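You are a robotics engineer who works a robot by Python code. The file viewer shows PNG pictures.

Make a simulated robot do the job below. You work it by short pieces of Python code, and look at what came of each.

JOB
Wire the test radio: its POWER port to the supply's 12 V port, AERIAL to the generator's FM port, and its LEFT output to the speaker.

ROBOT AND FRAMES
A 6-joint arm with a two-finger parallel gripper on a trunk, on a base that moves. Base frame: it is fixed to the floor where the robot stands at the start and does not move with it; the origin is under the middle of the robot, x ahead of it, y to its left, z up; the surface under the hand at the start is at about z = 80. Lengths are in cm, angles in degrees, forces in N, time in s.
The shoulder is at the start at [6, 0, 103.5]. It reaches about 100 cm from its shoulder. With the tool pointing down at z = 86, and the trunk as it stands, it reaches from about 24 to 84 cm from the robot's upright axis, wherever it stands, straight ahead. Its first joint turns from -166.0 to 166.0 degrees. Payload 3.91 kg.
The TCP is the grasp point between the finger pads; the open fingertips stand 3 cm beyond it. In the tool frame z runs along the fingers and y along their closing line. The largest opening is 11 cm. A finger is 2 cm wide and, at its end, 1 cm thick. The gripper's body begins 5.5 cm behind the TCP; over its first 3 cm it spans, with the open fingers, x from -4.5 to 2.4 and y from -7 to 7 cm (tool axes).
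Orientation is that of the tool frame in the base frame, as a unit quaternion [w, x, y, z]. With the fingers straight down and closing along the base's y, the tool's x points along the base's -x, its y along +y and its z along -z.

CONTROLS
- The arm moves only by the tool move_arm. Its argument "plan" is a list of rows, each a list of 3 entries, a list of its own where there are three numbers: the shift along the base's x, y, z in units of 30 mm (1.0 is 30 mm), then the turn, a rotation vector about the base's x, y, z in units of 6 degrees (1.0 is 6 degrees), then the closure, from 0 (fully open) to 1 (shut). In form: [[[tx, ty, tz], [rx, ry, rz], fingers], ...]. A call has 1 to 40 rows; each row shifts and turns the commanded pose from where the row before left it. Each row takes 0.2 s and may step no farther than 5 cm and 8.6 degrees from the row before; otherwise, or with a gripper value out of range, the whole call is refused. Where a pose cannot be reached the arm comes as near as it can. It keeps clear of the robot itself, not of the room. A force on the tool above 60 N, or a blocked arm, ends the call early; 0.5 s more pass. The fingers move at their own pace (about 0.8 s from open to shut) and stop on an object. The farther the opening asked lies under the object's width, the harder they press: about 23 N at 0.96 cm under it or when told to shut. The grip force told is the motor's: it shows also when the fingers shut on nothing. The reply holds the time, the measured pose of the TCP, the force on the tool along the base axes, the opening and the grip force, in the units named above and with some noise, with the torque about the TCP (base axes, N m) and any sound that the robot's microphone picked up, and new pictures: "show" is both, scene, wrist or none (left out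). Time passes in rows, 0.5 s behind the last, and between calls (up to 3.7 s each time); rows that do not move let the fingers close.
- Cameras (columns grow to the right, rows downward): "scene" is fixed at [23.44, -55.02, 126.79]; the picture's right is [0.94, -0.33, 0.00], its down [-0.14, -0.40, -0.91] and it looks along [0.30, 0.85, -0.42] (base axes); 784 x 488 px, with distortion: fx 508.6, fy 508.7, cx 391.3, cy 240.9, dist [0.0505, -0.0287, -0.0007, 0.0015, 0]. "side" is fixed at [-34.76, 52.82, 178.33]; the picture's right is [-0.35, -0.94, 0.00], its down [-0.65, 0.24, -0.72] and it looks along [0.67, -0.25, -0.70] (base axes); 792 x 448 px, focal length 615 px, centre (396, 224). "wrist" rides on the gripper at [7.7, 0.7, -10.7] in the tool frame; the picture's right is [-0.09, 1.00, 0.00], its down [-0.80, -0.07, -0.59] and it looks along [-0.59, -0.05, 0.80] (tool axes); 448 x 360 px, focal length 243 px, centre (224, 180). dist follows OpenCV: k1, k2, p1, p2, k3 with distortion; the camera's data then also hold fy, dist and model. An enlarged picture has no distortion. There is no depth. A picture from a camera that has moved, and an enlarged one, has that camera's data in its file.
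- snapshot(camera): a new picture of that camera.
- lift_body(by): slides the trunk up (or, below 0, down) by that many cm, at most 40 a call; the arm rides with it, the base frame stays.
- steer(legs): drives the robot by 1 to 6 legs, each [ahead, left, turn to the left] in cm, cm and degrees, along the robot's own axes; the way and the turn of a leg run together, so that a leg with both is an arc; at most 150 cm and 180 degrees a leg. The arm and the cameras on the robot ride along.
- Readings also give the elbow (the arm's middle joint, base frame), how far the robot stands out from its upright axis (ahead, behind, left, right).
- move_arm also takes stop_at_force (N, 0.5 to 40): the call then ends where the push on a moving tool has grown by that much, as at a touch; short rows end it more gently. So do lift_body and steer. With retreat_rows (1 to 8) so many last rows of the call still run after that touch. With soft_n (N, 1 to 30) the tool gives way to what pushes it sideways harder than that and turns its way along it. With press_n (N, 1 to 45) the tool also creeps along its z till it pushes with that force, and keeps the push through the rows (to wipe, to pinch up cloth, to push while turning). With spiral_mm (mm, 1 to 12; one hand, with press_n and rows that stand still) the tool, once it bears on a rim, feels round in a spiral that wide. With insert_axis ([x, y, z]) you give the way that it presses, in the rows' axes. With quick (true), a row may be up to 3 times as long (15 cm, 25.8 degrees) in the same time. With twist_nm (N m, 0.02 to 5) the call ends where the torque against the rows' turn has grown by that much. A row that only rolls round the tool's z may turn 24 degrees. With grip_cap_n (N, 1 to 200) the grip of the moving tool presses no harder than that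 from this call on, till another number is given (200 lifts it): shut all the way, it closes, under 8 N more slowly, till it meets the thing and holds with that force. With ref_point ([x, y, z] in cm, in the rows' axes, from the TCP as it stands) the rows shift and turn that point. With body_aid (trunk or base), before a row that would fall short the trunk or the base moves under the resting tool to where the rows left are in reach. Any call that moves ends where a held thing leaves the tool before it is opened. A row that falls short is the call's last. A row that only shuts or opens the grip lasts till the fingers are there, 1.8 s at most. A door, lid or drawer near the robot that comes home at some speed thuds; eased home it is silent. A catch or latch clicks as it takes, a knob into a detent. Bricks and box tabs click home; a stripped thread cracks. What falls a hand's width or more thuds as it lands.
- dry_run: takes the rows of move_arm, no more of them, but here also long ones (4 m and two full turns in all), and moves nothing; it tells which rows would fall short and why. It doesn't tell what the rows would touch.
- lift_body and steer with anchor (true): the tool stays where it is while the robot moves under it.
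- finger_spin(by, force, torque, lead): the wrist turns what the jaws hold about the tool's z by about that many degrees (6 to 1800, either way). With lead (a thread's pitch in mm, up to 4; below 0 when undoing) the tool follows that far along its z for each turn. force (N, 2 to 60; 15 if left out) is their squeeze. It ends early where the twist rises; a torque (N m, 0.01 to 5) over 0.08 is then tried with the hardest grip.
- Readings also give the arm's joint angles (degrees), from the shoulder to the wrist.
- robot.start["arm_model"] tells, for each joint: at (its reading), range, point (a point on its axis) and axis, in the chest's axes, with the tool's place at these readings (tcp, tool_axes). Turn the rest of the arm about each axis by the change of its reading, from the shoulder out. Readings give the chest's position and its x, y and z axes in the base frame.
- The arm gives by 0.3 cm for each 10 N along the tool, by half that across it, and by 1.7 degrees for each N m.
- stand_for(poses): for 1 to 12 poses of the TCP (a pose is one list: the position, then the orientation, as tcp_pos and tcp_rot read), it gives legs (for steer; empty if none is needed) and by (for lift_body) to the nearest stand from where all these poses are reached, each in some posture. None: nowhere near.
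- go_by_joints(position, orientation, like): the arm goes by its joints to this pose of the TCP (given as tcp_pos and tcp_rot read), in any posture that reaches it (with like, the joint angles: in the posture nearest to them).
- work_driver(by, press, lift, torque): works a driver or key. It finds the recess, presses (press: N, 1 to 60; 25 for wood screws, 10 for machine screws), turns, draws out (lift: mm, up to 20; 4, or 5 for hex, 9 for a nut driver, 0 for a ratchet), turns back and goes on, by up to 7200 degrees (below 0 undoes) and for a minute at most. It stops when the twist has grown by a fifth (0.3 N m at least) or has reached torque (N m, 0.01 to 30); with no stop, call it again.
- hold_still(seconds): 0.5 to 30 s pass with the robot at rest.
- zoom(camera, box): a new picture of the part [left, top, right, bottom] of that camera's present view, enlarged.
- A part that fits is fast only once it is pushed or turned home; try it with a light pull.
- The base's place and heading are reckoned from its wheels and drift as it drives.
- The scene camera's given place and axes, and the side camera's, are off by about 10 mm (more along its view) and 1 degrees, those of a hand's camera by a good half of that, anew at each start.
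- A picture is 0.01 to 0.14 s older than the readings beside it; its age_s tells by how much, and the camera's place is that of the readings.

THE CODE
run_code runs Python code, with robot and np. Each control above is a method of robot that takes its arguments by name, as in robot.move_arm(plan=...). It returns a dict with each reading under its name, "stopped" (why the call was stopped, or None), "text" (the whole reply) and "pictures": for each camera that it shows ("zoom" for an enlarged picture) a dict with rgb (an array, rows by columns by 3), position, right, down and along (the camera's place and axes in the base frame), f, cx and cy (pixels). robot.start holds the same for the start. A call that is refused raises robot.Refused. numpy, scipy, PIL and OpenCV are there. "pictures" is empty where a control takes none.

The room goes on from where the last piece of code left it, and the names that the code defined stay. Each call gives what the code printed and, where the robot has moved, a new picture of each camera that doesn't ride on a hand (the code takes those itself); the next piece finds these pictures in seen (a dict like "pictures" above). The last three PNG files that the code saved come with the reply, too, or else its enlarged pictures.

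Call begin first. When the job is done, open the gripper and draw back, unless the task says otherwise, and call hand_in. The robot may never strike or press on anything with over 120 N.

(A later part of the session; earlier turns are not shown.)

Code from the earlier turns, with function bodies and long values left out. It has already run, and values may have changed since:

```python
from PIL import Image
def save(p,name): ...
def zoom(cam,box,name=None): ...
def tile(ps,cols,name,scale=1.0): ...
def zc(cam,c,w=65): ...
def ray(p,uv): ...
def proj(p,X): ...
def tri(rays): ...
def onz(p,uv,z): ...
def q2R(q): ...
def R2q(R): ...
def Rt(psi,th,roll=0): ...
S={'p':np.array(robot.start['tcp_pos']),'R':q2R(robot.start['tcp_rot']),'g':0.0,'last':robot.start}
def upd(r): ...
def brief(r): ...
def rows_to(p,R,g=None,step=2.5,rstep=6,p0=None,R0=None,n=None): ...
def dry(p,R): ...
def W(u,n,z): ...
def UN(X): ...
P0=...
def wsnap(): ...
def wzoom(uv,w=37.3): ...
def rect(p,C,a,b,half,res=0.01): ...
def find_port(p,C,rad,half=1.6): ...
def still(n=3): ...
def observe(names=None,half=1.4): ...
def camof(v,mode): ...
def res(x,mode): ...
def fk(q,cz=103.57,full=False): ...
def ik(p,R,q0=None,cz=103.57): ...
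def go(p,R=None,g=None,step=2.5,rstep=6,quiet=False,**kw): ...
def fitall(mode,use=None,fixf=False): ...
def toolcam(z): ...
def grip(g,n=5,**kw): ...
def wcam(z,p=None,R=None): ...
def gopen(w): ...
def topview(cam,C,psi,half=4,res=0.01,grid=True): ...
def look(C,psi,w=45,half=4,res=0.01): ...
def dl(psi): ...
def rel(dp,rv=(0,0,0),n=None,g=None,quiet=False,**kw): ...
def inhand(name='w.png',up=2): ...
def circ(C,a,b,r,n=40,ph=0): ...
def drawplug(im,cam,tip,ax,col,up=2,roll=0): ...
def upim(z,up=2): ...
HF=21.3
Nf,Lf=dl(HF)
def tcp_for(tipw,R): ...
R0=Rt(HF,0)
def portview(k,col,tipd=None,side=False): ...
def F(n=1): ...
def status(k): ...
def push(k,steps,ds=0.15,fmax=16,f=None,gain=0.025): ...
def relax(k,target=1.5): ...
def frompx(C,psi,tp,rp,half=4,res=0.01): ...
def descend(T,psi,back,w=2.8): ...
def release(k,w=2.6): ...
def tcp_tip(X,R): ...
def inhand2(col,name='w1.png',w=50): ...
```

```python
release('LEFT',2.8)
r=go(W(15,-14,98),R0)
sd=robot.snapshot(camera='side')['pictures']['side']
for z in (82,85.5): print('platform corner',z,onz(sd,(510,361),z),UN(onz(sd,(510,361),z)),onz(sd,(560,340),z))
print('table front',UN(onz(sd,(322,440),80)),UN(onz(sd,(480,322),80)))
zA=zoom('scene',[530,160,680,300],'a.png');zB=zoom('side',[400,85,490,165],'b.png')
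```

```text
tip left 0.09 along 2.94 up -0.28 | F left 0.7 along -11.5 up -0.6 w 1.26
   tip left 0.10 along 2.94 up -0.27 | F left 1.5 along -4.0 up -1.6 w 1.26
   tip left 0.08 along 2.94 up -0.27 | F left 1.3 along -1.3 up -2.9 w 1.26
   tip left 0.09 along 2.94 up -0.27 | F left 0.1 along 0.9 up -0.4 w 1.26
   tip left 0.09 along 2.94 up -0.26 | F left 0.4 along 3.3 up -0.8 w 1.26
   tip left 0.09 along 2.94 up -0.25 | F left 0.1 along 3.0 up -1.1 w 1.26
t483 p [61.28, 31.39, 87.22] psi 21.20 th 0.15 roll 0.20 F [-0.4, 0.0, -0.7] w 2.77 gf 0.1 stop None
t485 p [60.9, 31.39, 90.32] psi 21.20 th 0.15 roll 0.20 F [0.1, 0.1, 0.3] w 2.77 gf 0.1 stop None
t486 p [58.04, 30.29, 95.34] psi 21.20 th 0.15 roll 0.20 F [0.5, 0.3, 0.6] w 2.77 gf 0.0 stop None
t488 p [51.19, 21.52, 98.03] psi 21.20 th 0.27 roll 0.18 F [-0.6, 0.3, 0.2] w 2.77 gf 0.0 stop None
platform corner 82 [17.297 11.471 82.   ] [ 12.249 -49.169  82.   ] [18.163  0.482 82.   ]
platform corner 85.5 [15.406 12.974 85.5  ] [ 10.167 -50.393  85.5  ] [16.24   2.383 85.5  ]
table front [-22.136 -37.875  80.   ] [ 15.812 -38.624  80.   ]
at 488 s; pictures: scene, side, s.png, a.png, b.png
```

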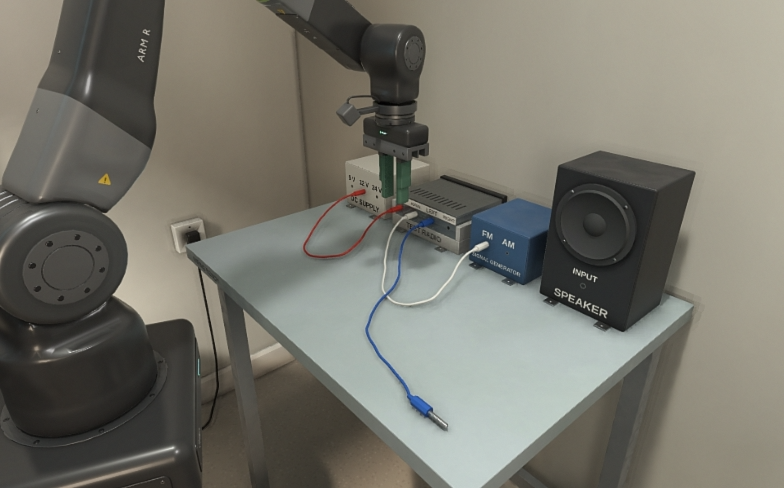

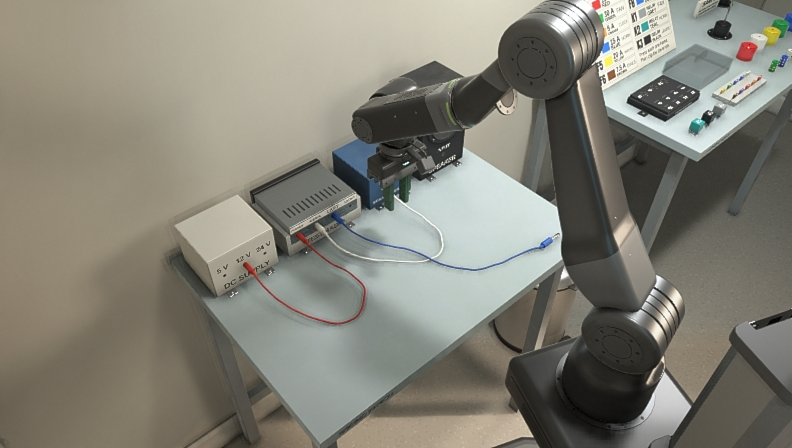

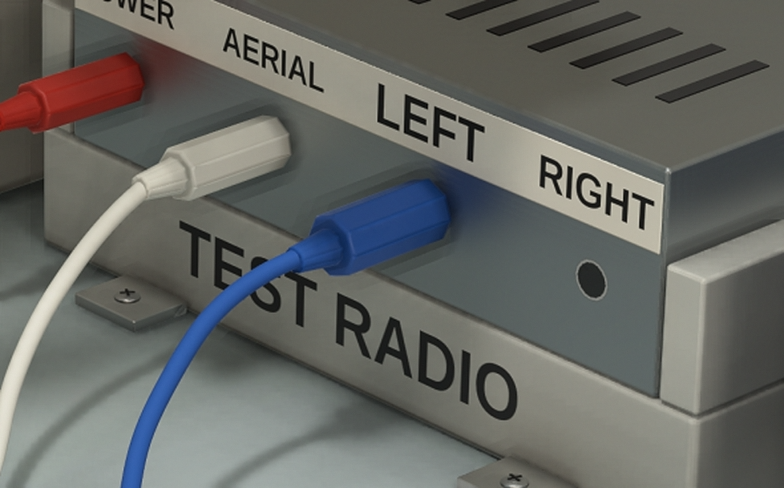

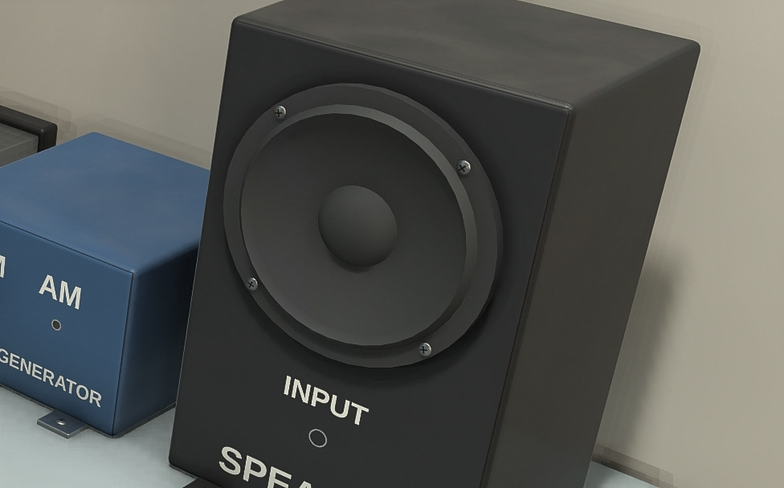

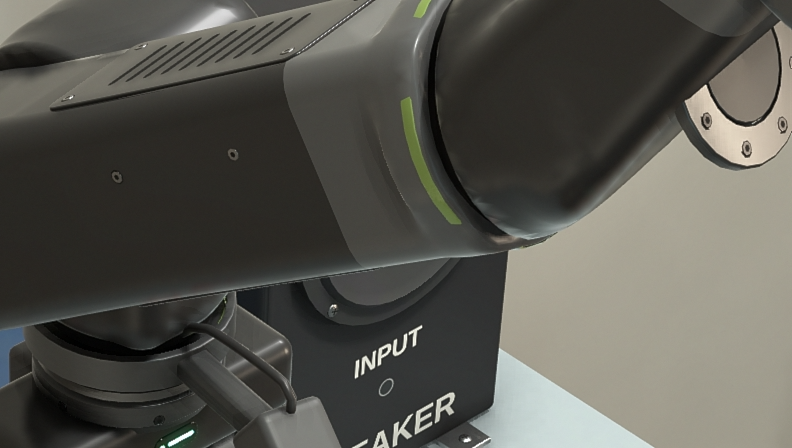

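```python
zq=zc('side',(548,243),30)
save(zq,'a.png')
a=onz(sd,(560,236.5),80.7);b=onz(sd,(539,249),80.7)
psi=np.degrees(np.arctan2(*(a-b)[1::-1]));C=a-dl(psi)[0]*4.0;print(psi,C,UN(C))
for cz in (89.5,86):
    print(cz,ik(np.array([C[0],C[1],83])-dl(psi)[0]*2,Rt(psi,34),cz=cz),ik(W(38,-20,90),Rt(-25,34),cz=cz),ik(W(43,-12,88),Rt(HF,34),cz=cz),ik(W(43,-3,87),Rt(HF,34),cz=cz))
r=go(W(25,-24,100),Rt(-10,0))
r=upd(robot.lift_body(by=-16,anchor=True));print(r['text'])
```

```text
-74.41481049264196 [ 41.978 -10.911  80.7  ] [ 42.016 -34.201  80.7  ]
89.5 (array([-10.2,  24.6,   0. , 124.5, -55.7,  42.4, 130.7]), 0.0) (array([-11.1,  21.1,   0. , 111.4, -47. ,  26.8,  74.9]), 0.0) (array([  2.6,  31.9,   0. ,  86.1,  24.6,  32.8, -41.2]), 0.0) (array([ -1.5,  41.3,   0. ,  72.7,  19.2,  35.2, -32.5]), 0.0)
86 (array([-11.2,  19.7,   0. , 121.8, -49.1,  47.6, 122.7]), 0.0) (array([-12.1,  17.6,   0. , 107.6, -38.8,  32.6,  66.2]), 0.0) (array([  2.4,  29. ,   0. ,  84.3,  21.8,  37.1, -37.7]), 0.0) (array([ -1.5,  38.8,   0. ,  70.9,  17.4,  39.2, -30.2]), 0.0)
t490 p [45.31, 8.79, 99.88] psi -9.76 th -0.34 roll -0.03 F [0.7, -0.1, -0.2] w 2.77 gf 0.1 stop None
t: 492.8
tcp_pos: [45.41, 8.67, 100.04]
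tcp_rot: [-0.002, 0.085, 0.996, 0.0]
contact_force: [-0.1, -0.1, -0.6]
wrist_torque: [-0.05, 0.01, 0.0]
gripper_width: 2.77
finger_force: 0.1
joint angles: [-21.7, 13.1, 0.0, 84.8, 0.1, 82.2, 31.3]
elbow: [10.36, 1.86, 130.4]
trunk travel left (down, up): [-29.0, 25.0]
robot x, y, heading: [-0.04, 0.04, -0.0]
stands out: [50.2, 28.0, 28.0, 28.0]
chest position: [0.07, 0.07, 87.56]
chest axes: [[1.0, 0.0, -0.0005], [0.0, 1.0, -0.0003], [0.0005, 0.0003, 1.0]]
at 493 s; pictures: scene, side, a.png
```

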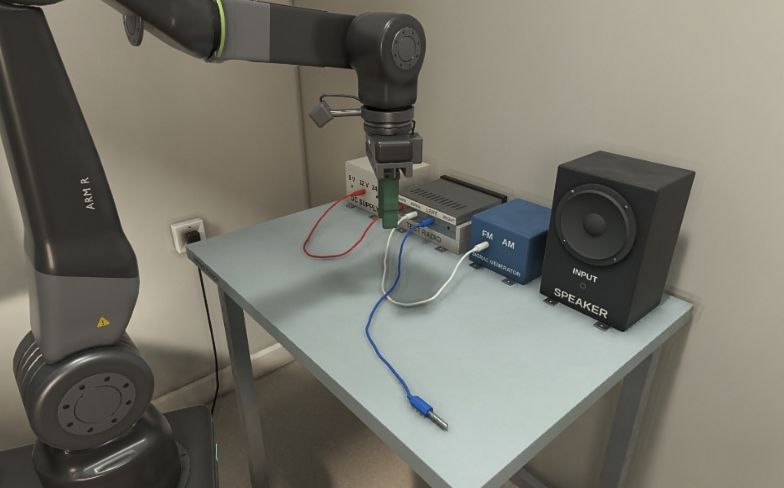

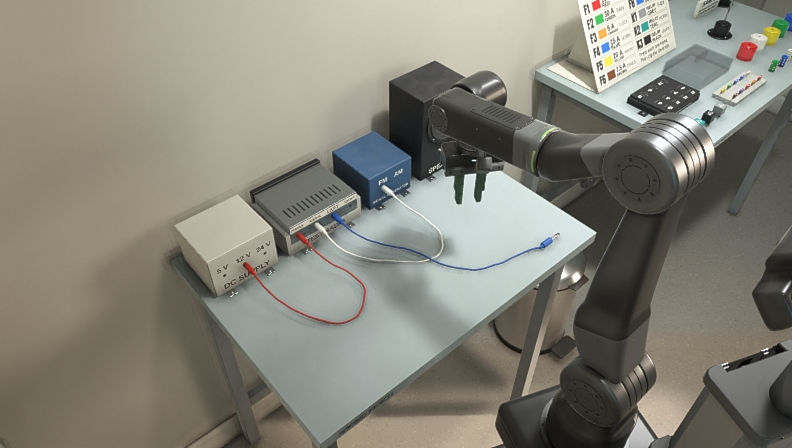

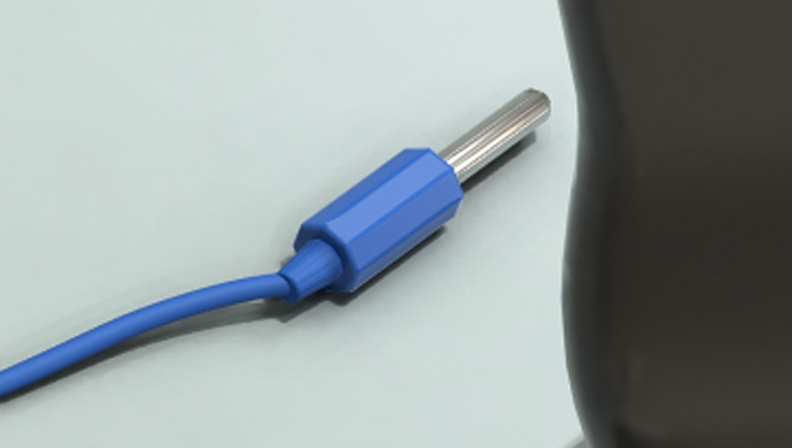

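```python
a=onz(zq,(541,99),80.7);b=onz(zq,(289,288),80.7)
psi=np.degrees(np.arctan2(*(a-b)[1::-1]));C=a-dl(psi)[0]*4.0;print(psi,C,UN(C),np.linalg.norm(a-b))
r=go([C[0],C[1],96],Rt(psi,0),g=gopen(5),rstep=5)
r=go([C[0],C[1],88],Rt(psi,0),step=1.5,stop_at_force=5)
c,im=look(C,psi,70,half=5,res=0.0125);Image.fromarray(im).save('t.png')
```

```text
-68.80900963002827 [ 42.504 -11.316  80.7  ] [ 42.583 -33.856  80.7  ] 6.698987319950047
t496 p [42.45, -11.45, 95.98] psi -68.65 th -0.35 roll -0.10 F [-0.5, 0.1, 0.7] w 4.97 gf 0.1 stop None
t500 p [42.51, -11.34, 87.82] psi -69.22 th 0.32 roll -0.06 F [-0.4, 0.5, -0.9] w 4.97 gf 0.0 stop None
at 501 s; pictures: scene, side, t.png
```

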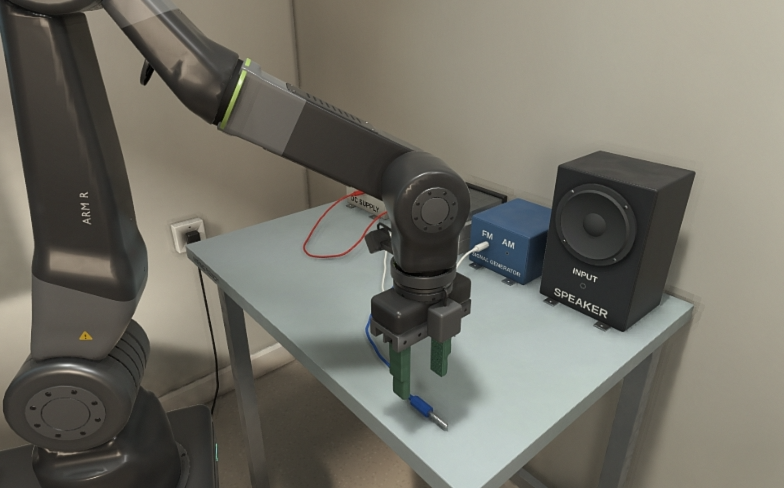

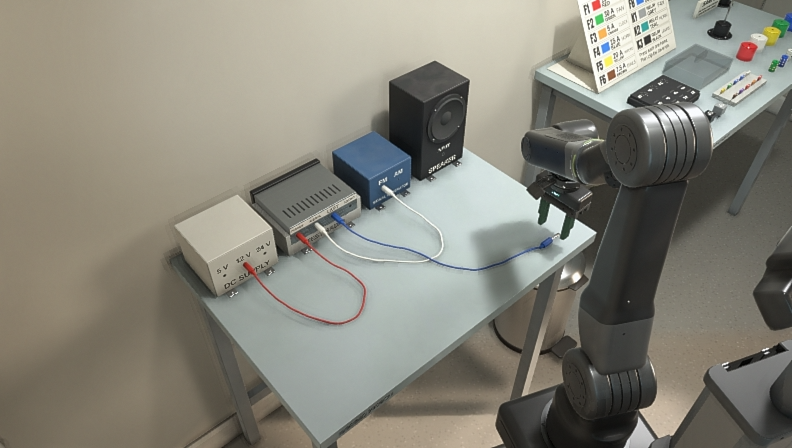

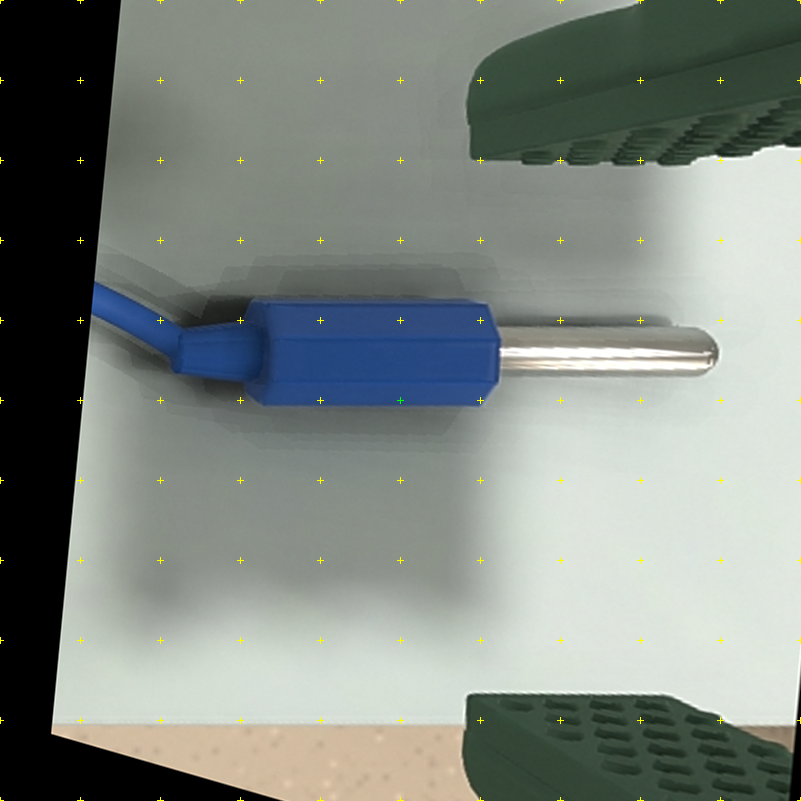

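```python
T,psi2=frompx(C,psi,(719,352),(176,351),5,0.0125);print(T,psi2,UN(T))
d,l=dl(psi2);Rg=Rt(psi2,34);K=T-5.22*d;K[2]=80
def tcp_corner(X,R): return np.asarray(X)-R@np.array([1,0,3.])
r=go(tcp_corner(K+[0,0,5],Rg),Rg,g=gopen(3.0),step=1,rstep=3);print(r['joint angles'])
r=go(tcp_corner(K+[0,0,2],Rg),Rg,step=0.6,stop_at_force=4)
r=go(tcp_corner(K+[0,0,0.7],Rg),Rg,step=0.4,stop_at_force=4)
r=rel([0,0,-1.2],n=12,stop_at_force=3);print(F(),S['p']+S['R']@[1,0,3.]-K)
r=rel([0,0,0.07])
c,im=look(T-4*d,psi2,60,half=5,res=0.0125);Image.fromarray(im).save('t.png');save(c,'w.png')
save(zc('scene',(422,402),50),'s.png')
```

```text
[ 44.504 -14.817  80.7  ] -68.91452660008187 [ 46.569 -33.25   80.7  ]
t503 p [42.44, -9.21, 88.14] psi -69.00 th 34.05 roll 0.13 F [-0.3, -0.1, 0.5] w 2.97 gf 0.1 stop None
[-10.6, 15.2, 0.0, 119.2, -46.8, 49.2, 112.2]
t505 p [42.36, -9.02, 84.91] psi -69.00 th 34.05 roll 0.13 F [-0.6, -0.4, -0.9] w 2.97 gf 0.0 stop None
t506 p [42.25, -9.4, 83.73] psi -68.93 th 33.84 roll -0.19 F [1.6, -0.2, 1.2] w 2.97 gf 0.2 stop None
t508 p [42.29, -9.26, 83.0] psi -68.93 th 33.84 roll -0.19 F [0.2, -0.6, 2.7] w 2.97 gf 0.2 stop stopped in row 9: the force on the tool changed by as much as was asked; the commanded pose now lies on the row's line, as far along as the tool got
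[-0.547 -0.138  2.51 ] [-0.034 -0.101 -0.049]
t509 p [42.32, -9.23, 83.09] psi -68.93 th 33.84 roll -0.19 F [1.0, 0.3, -1.4] w 2.97 gf 0.1 stop None
at 510 s; pictures: scene, side, t.png, w.png, s.png
```

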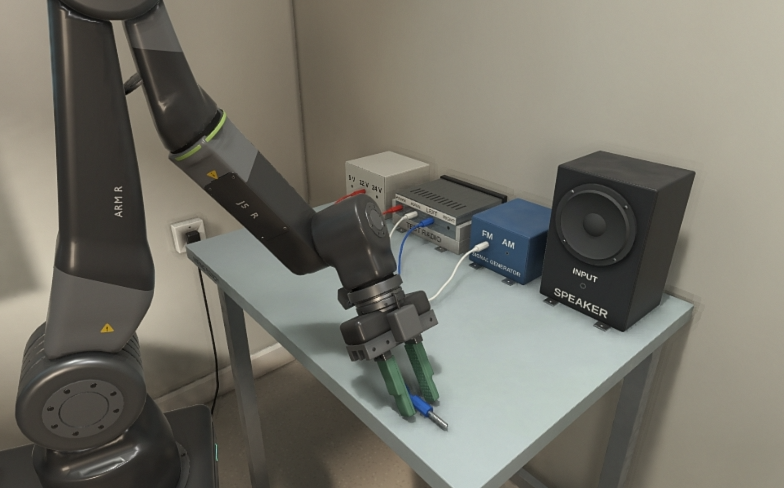

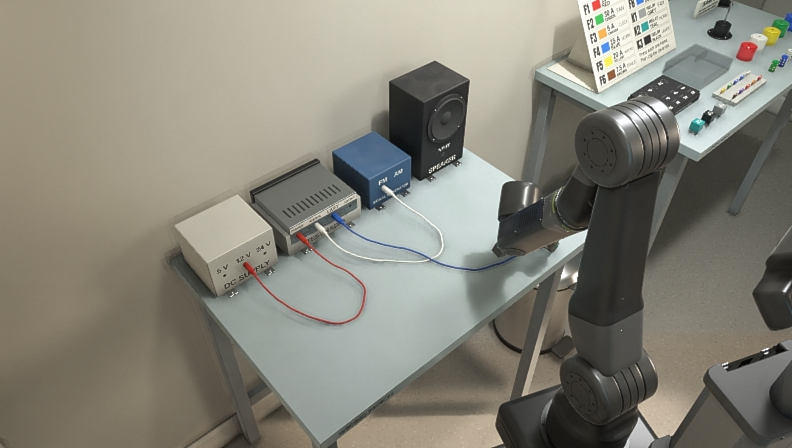

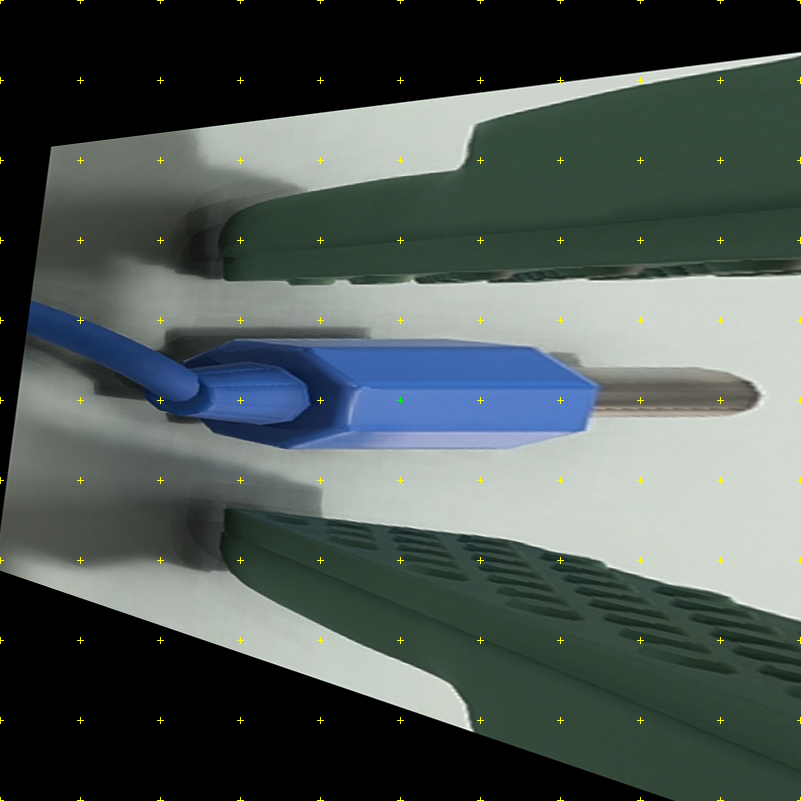

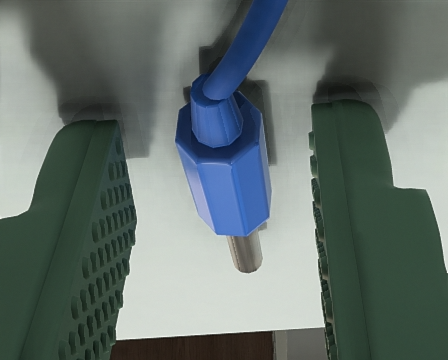

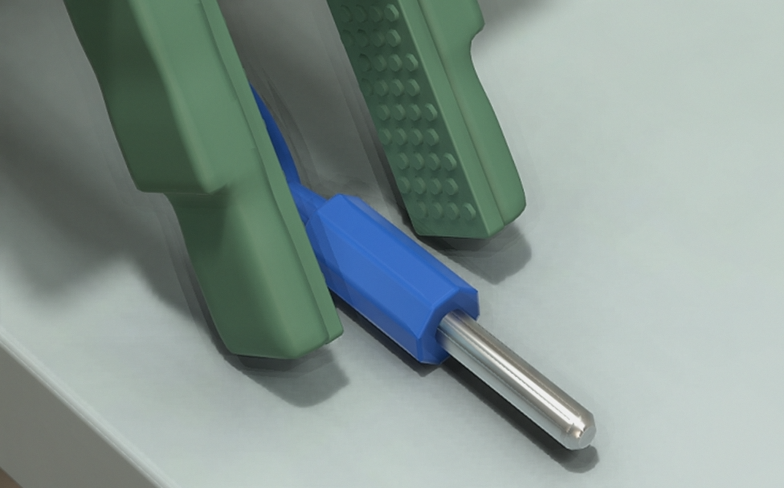

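```python
grip(gopen(1.8),3);grip(1.0,5)
still(2)
AX=Rg.T@d
TIP=np.array([1,0,3.])+Rg.T@(5.3*d+[0,0,0.62]);print(TIP,AX)
z=inhand2('b','w0.png',37.3)
sA=zc('scene',(422,402),50);save(sA,'s0.png')
r=rel([0,0,4],n=6)
z=inhand2('b','w1.png',37.3)
```

```text
t511 p [42.16, -9.44, 83.19] psi -68.40 th 33.88 roll -0.19 F [-0.5, -0.2, 0.3] w 1.77 gf 0.1 stop None
t513 p [42.2, -9.43, 83.16] psi -68.39 th 33.83 roll -0.36 F [-1.0, -0.1, -0.2] w 1.28 gf 22.2 stop None
[-3.741 -0.     5.45 ] [-0.829 -0.     0.559]
t516 p [42.34, -9.48, 86.99] psi -68.47 th 33.66 roll -0.30 F [0.8, -0.6, -0.6] w 1.28 gf 23.2 stop None
at 517 s; pictures: scene, side, w0.png, s0.png, w1.png
```

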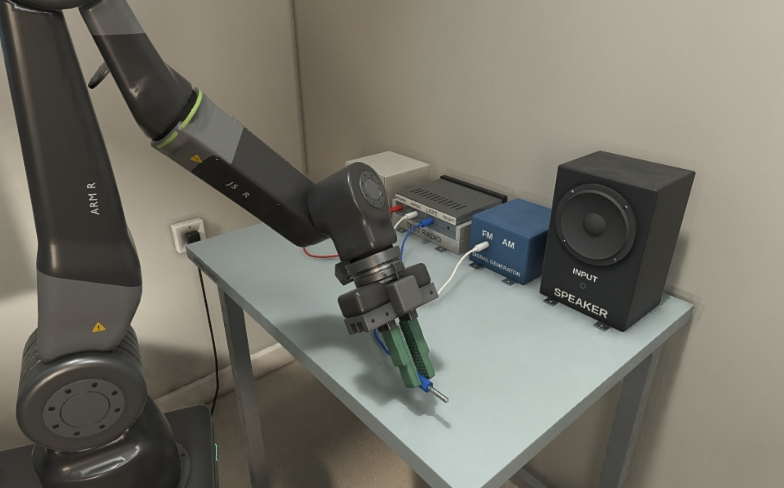

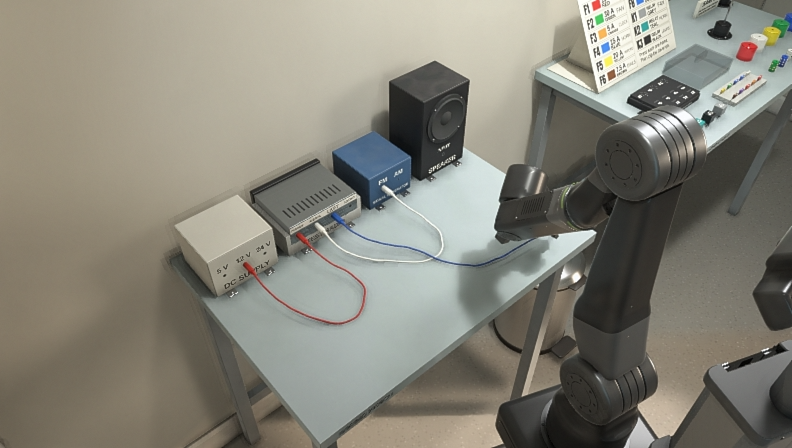

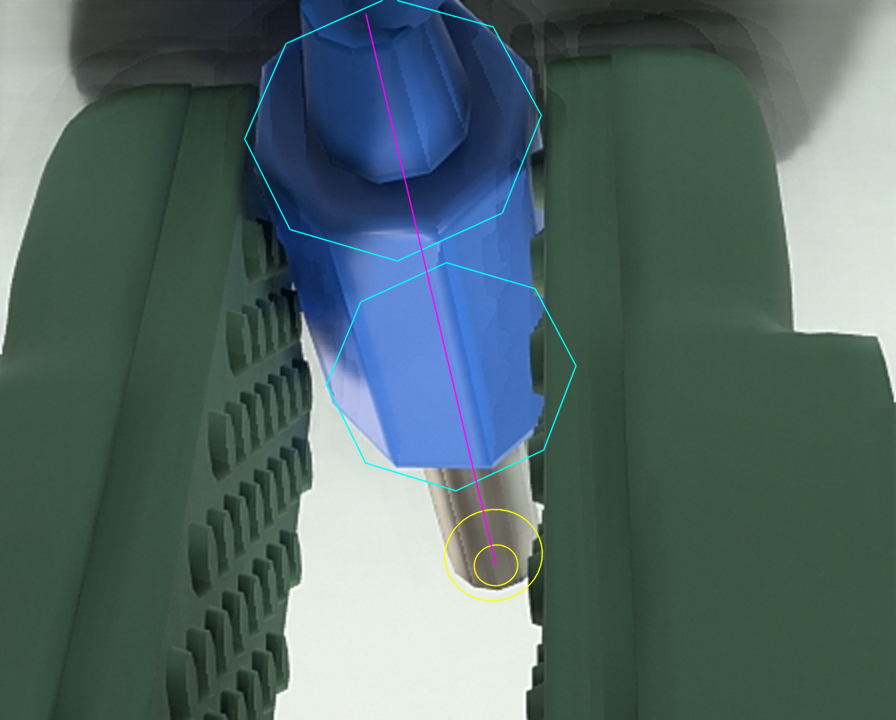

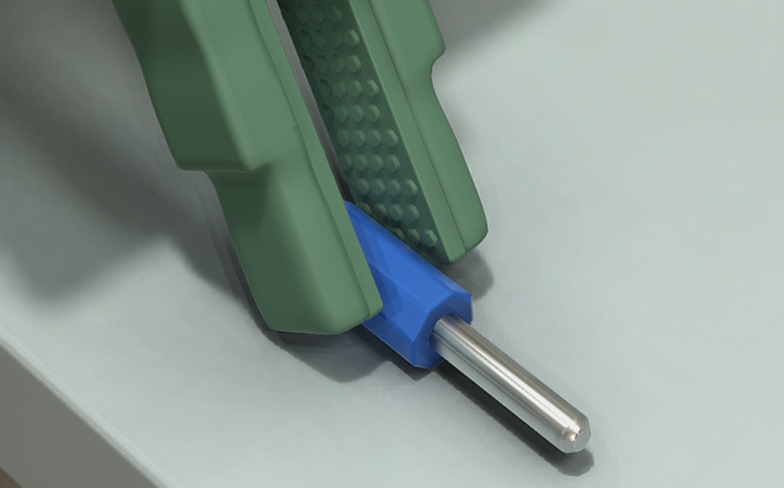

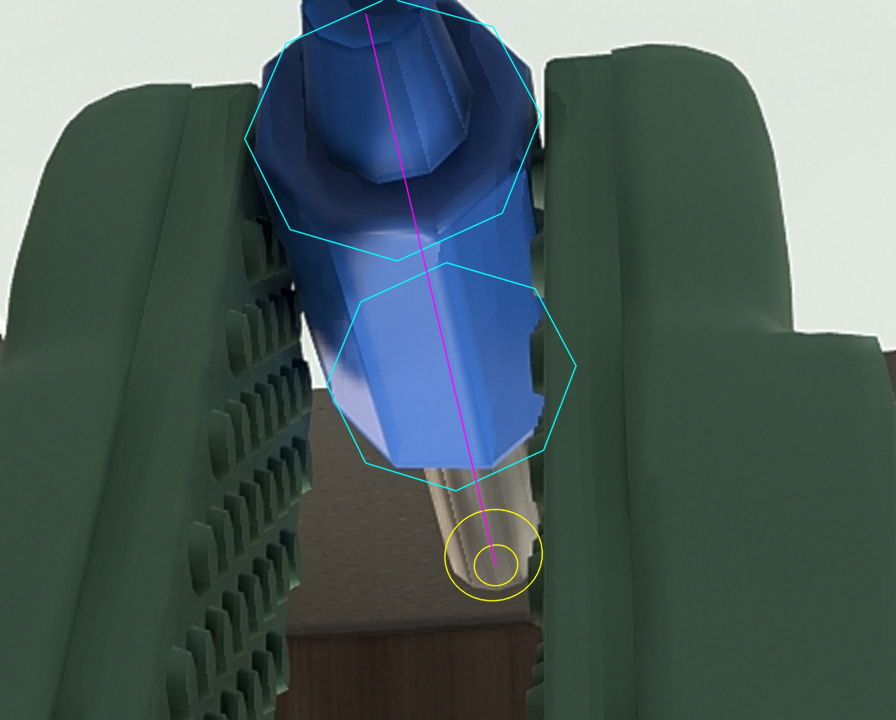

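```python
TIP=np.array([1,0,3.])+Rg.T@(5.3*d+[0,0,0.54])
RS=Rt(HF,34)
r=go(W(37,-25,90),Rt(-55,34),step=1.0,rstep=3,stop_at_force=4);print(r['joint angles'])
r=go(W(38,-19,90),Rt(-18,34),step=1.0,rstep=3,stop_at_force=4);print(r['joint angles'])
r=go(W(41,-15,89),RS,step=1.0,rstep=3,stop_at_force=4);print(r['joint angles'])
r=go(tcp_for(P0['SPK']-4*Nf,RS),RS,step=0.8,stop_at_force=4);print(r['joint angles'])
zw,zs=portview('SPK','b')
z=inhand2('b','w1.png',37.3)
```

```text
t522 p [48.65, -2.65, 90.14] psi -55.00 th 33.87 roll 0.19 F [0.5, -0.2, 0.7] w 1.28 gf 22.9 stop None
[-17.7, 17.9, 0.0, 110.6, -44.1, 49.6, 101.7]
t525 p [54.69, -1.93, 89.98] psi -18.59 th 34.08 roll -0.20 F [0.5, -0.1, -0.2] w 1.28 gf 23.1 stop None
[-10.6, 19.4, 0.0, 108.2, -37.5, 26.6, 59.0]
t529 p [59.58, -3.02, 89.1] psi 21.57 th 34.28 roll 0.35 F [0.7, 0.0, -0.5] w 1.28 gf 22.9 stop None
[1.8, 25.5, 0.0, 90.2, 23.5, 34.7, -39.3]
t532 p [65.55, -2.92, 87.33] psi 21.55 th 33.84 roll -0.05 F [-0.9, 0.5, -0.5] w 1.28 gf 23.1 stop None
[1.2, 33.2, 0.0, 81.4, 21.6, 35.5, -37.1]
tip-port: left 0.071 along -3.979 up -0.184
at 534 s; pictures: scene, side, w.png, s.png, w1.png
```

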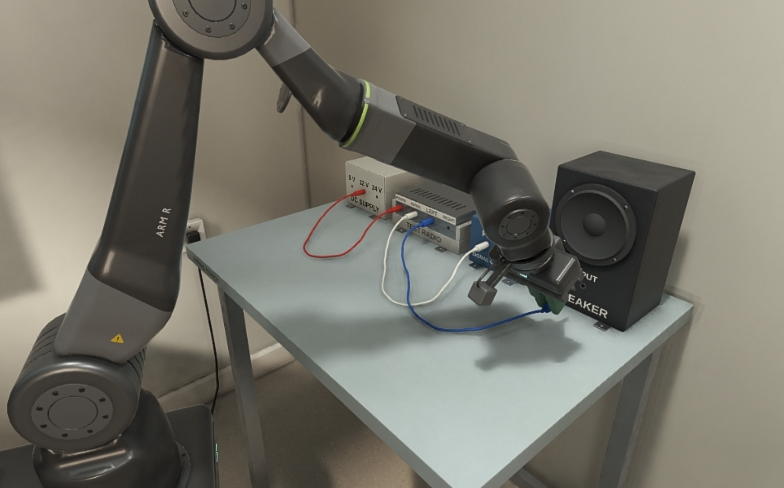

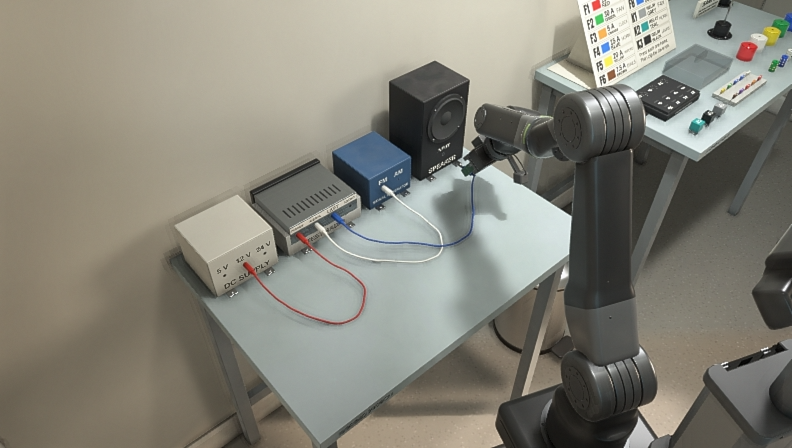

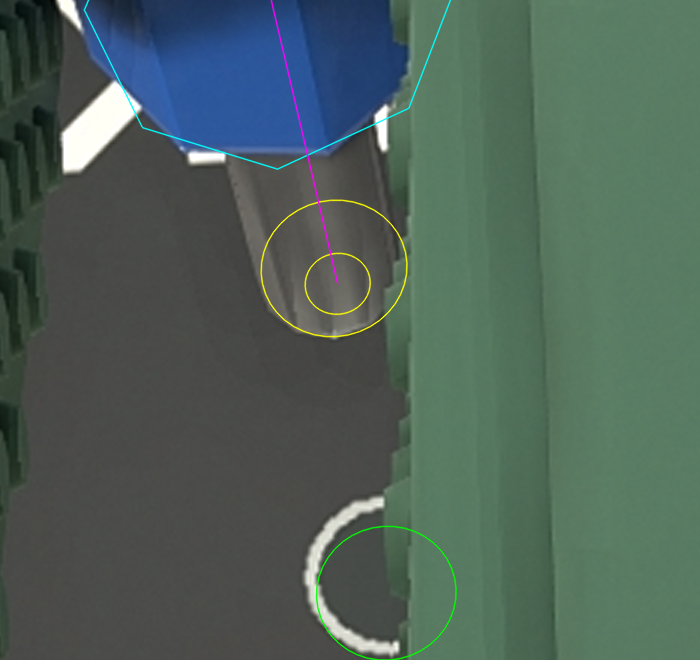

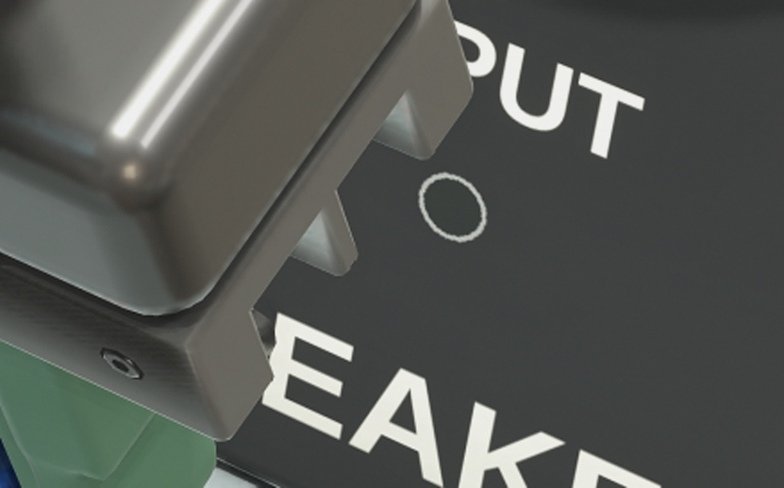

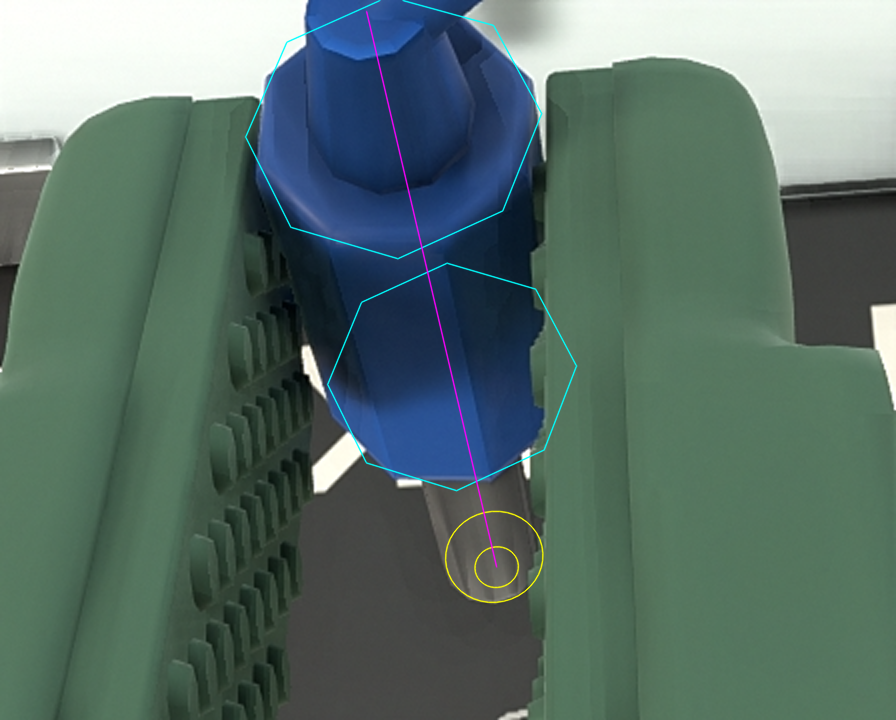

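```python
r=rel(3.45*Nf-0.07*Lf+[0,0,0.08],n=12,stop_at_force=3);status('SPK')
zw,zs=portview('SPK','b')
sd=robot.snapshot(camera='side')['pictures']['side']
save(zc('side',(452,147),40),'s.png')
```

```text
t536 p [68.86, -1.69, 87.49] psi 21.55 th 33.84 roll -0.05 F [-0.2, -0.1, -0.4] w 1.28 gf 22.5 stop None
   tip left -0.02 along -0.45 up -0.04 | F left -0.1 along 0.0 up -0.1 w 1.28
tip-port: left -0.021 along -0.452 up -0.044
at 538 s; pictures: scene, side, w.png, s.png
```

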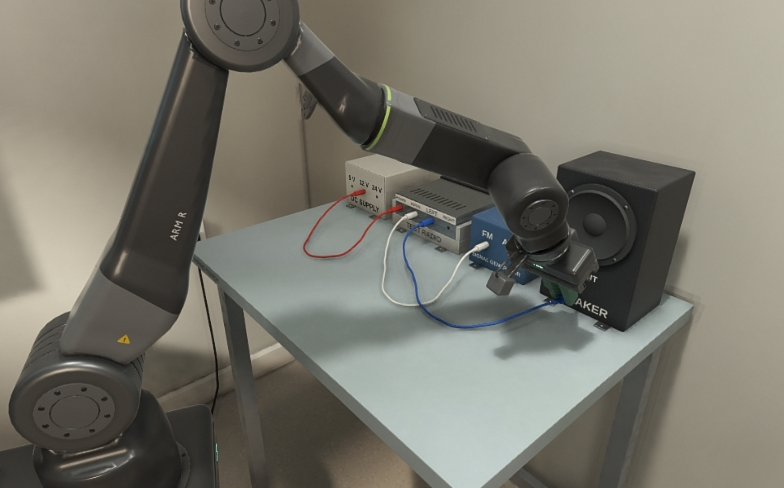

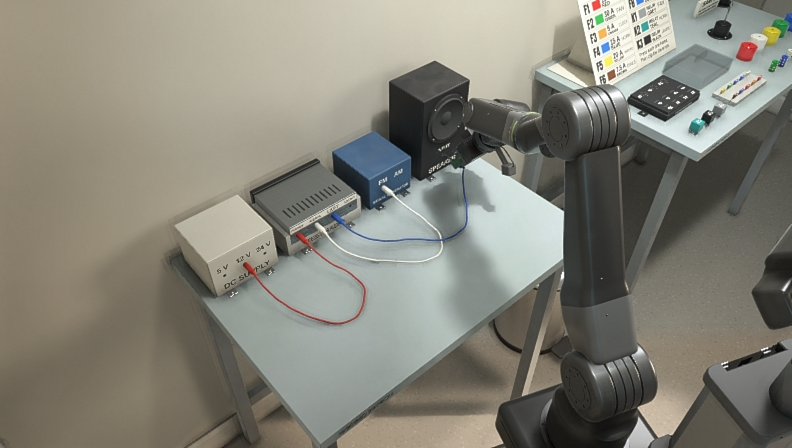

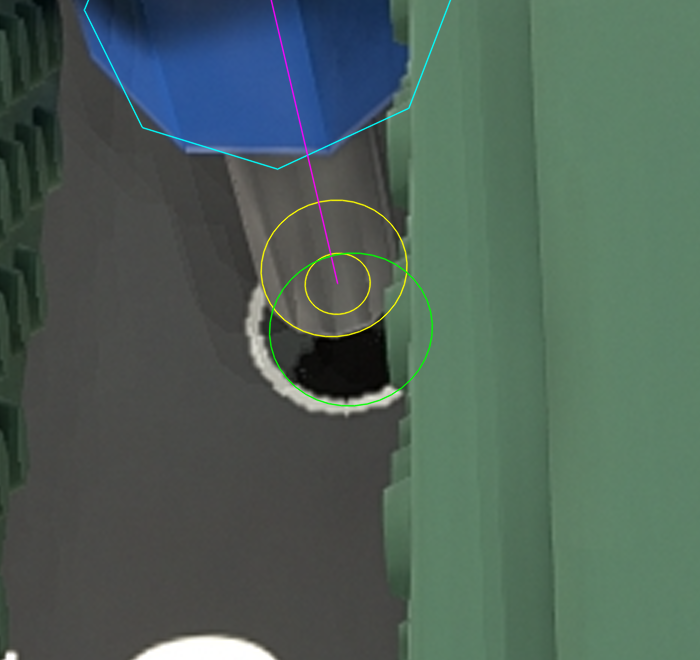

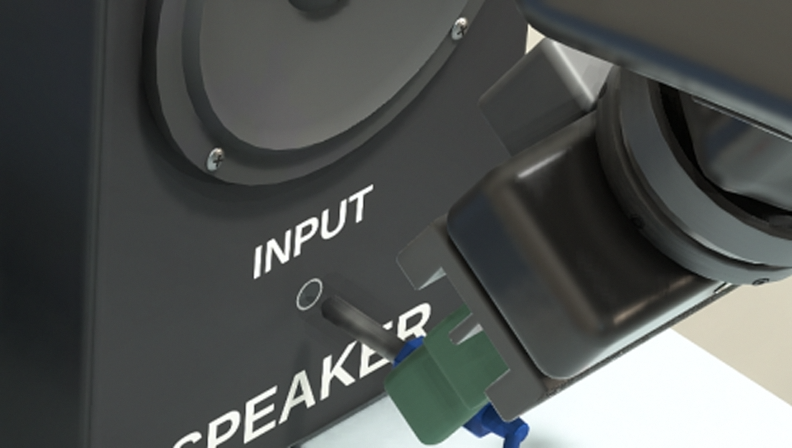

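```python
r=rel(-0.02*Lf,n=1,quiet=True)
for i in range(4):
    r=rel(0.3*Nf,n=4,stop_at_force=4,quiet=True);a,f=status('SPK')
    if r['stopped'] or f[1]<-3: print(r['stopped']);break
f=push('SPK',6,ds=0.25,fmax=6)
z=inhand2('b','w1.png',37.3)
save(zc('side',(450,140),45),'s.png')
save(zc('scene',(585,260),75),'s2.png')
```

```text
tip left -0.12 along 0.00 up 0.11 | F left -0.5 along -0.4 up -0.4 w 1.28
   tip left -0.03 along 0.14 up 0.02 | F left -0.4 along -0.3 up 0.1 w 1.28
   tip left 0.00 along 0.42 up 0.03 | F left 0.4 along -0.9 up -0.8 w 1.28
   tip left 0.06 along 0.71 up -0.07 | F left 0.6 along -1.4 up -3.4 w 1.28
   tip left -0.04 along 1.05 up -0.15 | F left 0.5 along -0.6 up -1.2 w 1.28
   tip left 0.02 along 1.26 up -0.11 | F left -0.2 along -2.3 up -0.7 w 1.28
   tip left -0.03 along 1.40 up -0.08 | F left -0.3 along -3.1 up -0.9 w 1.28
   tip left 0.00 along 1.68 up -0.01 | F left -0.6 along -2.9 up -1.8 w 1.28
   tip left -0.05 along 1.91 up -0.15 | F left -0.4 along -4.0 up -1.3 w 1.28
   tip left 0.02 along 2.01 up -0.13 | F left 1.0 along -8.2 up 1.9 w 1.28
at 555 s; pictures: scene, side, w1.png, s.png, s2.png
```

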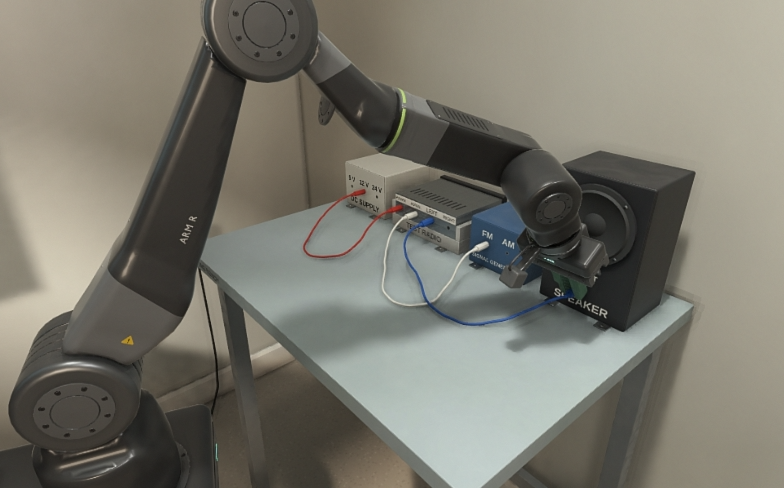

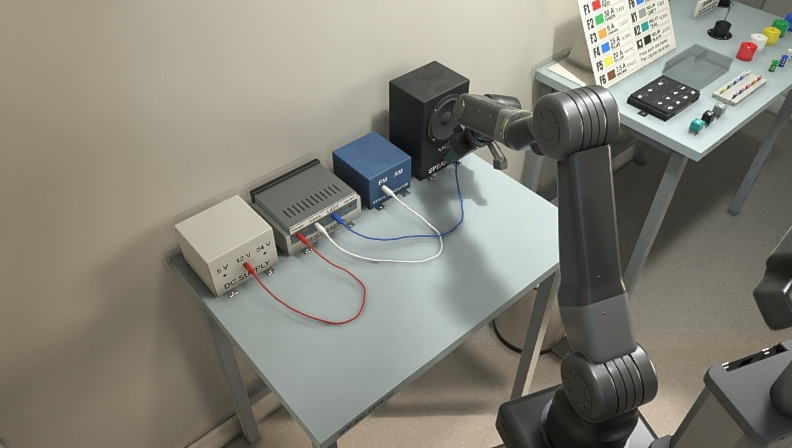

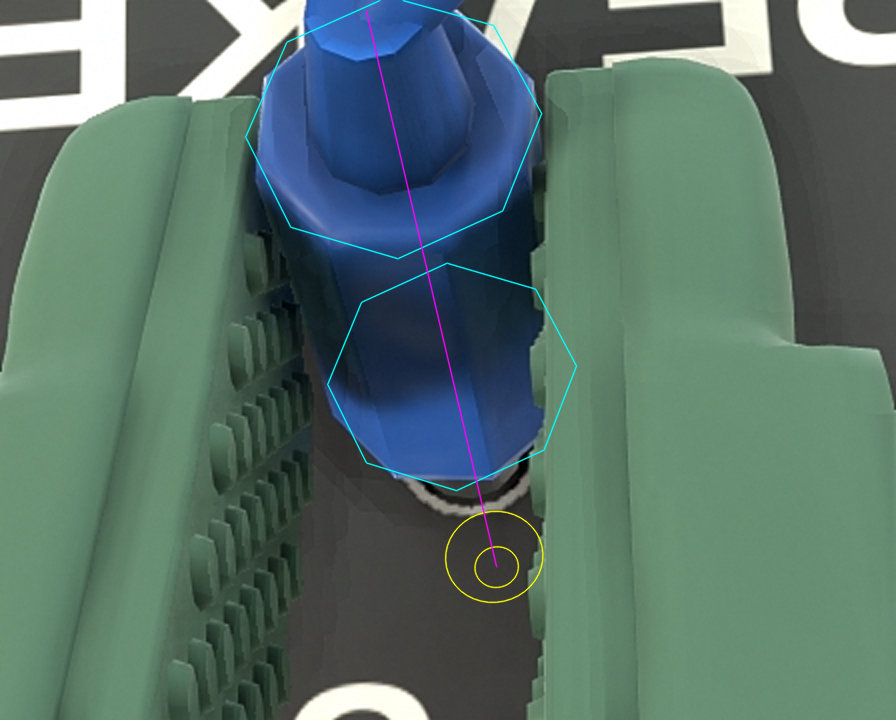

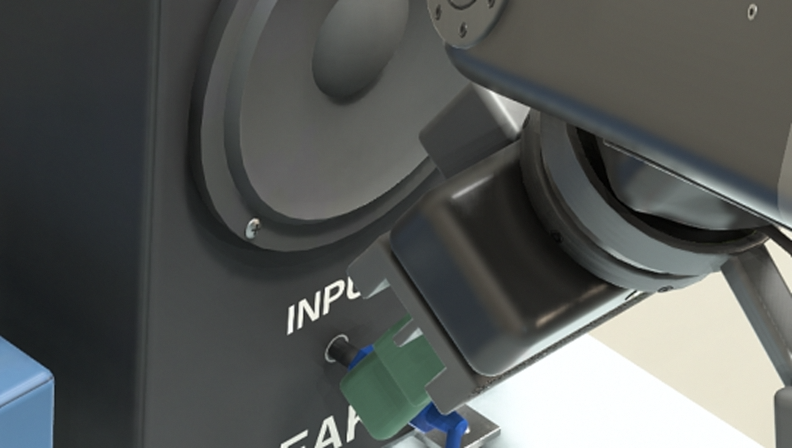

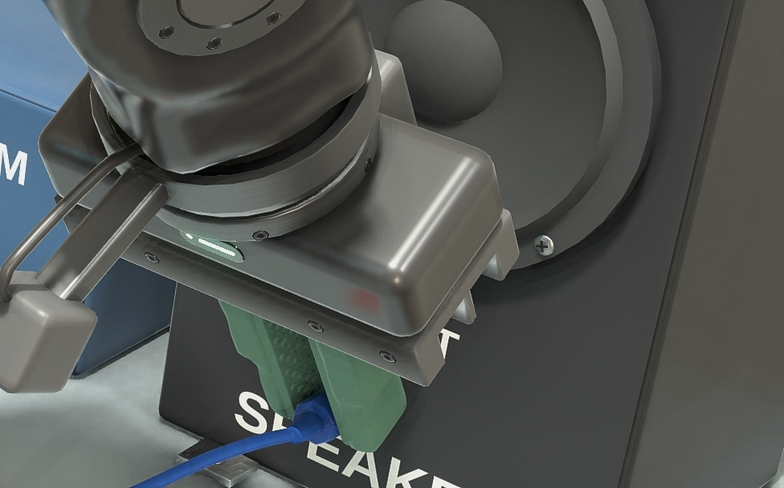

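```python
f=push('SPK',14,ds=0.15,fmax=15.5)
z=inhand2('b','w1.png',37.3)
save(zc('side',(448,145),35),'s.png')
```

```text
tip left 0.01 along 2.04 up -0.13 | F left -0.3 along -10.2 up 0.2 w 1.28
   tip left 0.03 along 2.06 up -0.13 | F left -0.8 along -11.3 up 0.2 w 1.28
   tip left -0.01 along 2.43 up -0.12 | F left -0.3 along -9.1 up -0.3 w 1.28
   tip left 0.08 along 2.62 up -0.15 | F left -0.5 along -9.2 up -0.6 w 1.28
   tip left 0.08 along 2.93 up -0.08 | F left -0.4 along -8.9 up -0.8 w 1.28
   tip left 0.01 along 2.92 up -0.13 | F left -0.3 along -9.1 up 0.3 w 1.28
t563 p [72.07, -0.4, 87.57] psi 21.52 th 33.35 roll -0.07 F [-7.3, -4.5, 0.4] w 1.28 gf 22.7 stop None
    ['heard: snap']
   tip left 0.03 along 3.02 up -0.01 | F left -0.2 along -8.8 up 0.3 w 1.28
   tip left 0.12 along 3.20 up -0.11 | F left -0.6 along -9.5 up 0.9 w 1.28
   tip left 0.11 along 3.20 up -0.11 | F left -1.9 along -13.4 up -1.1 w 1.28
   tip left 0.12 along 3.21 up -0.11 | F left 0.7 along -17.5 up 0.7 w 1.28
at 568 s; pictures: scene, side, w1.png, s.png
```

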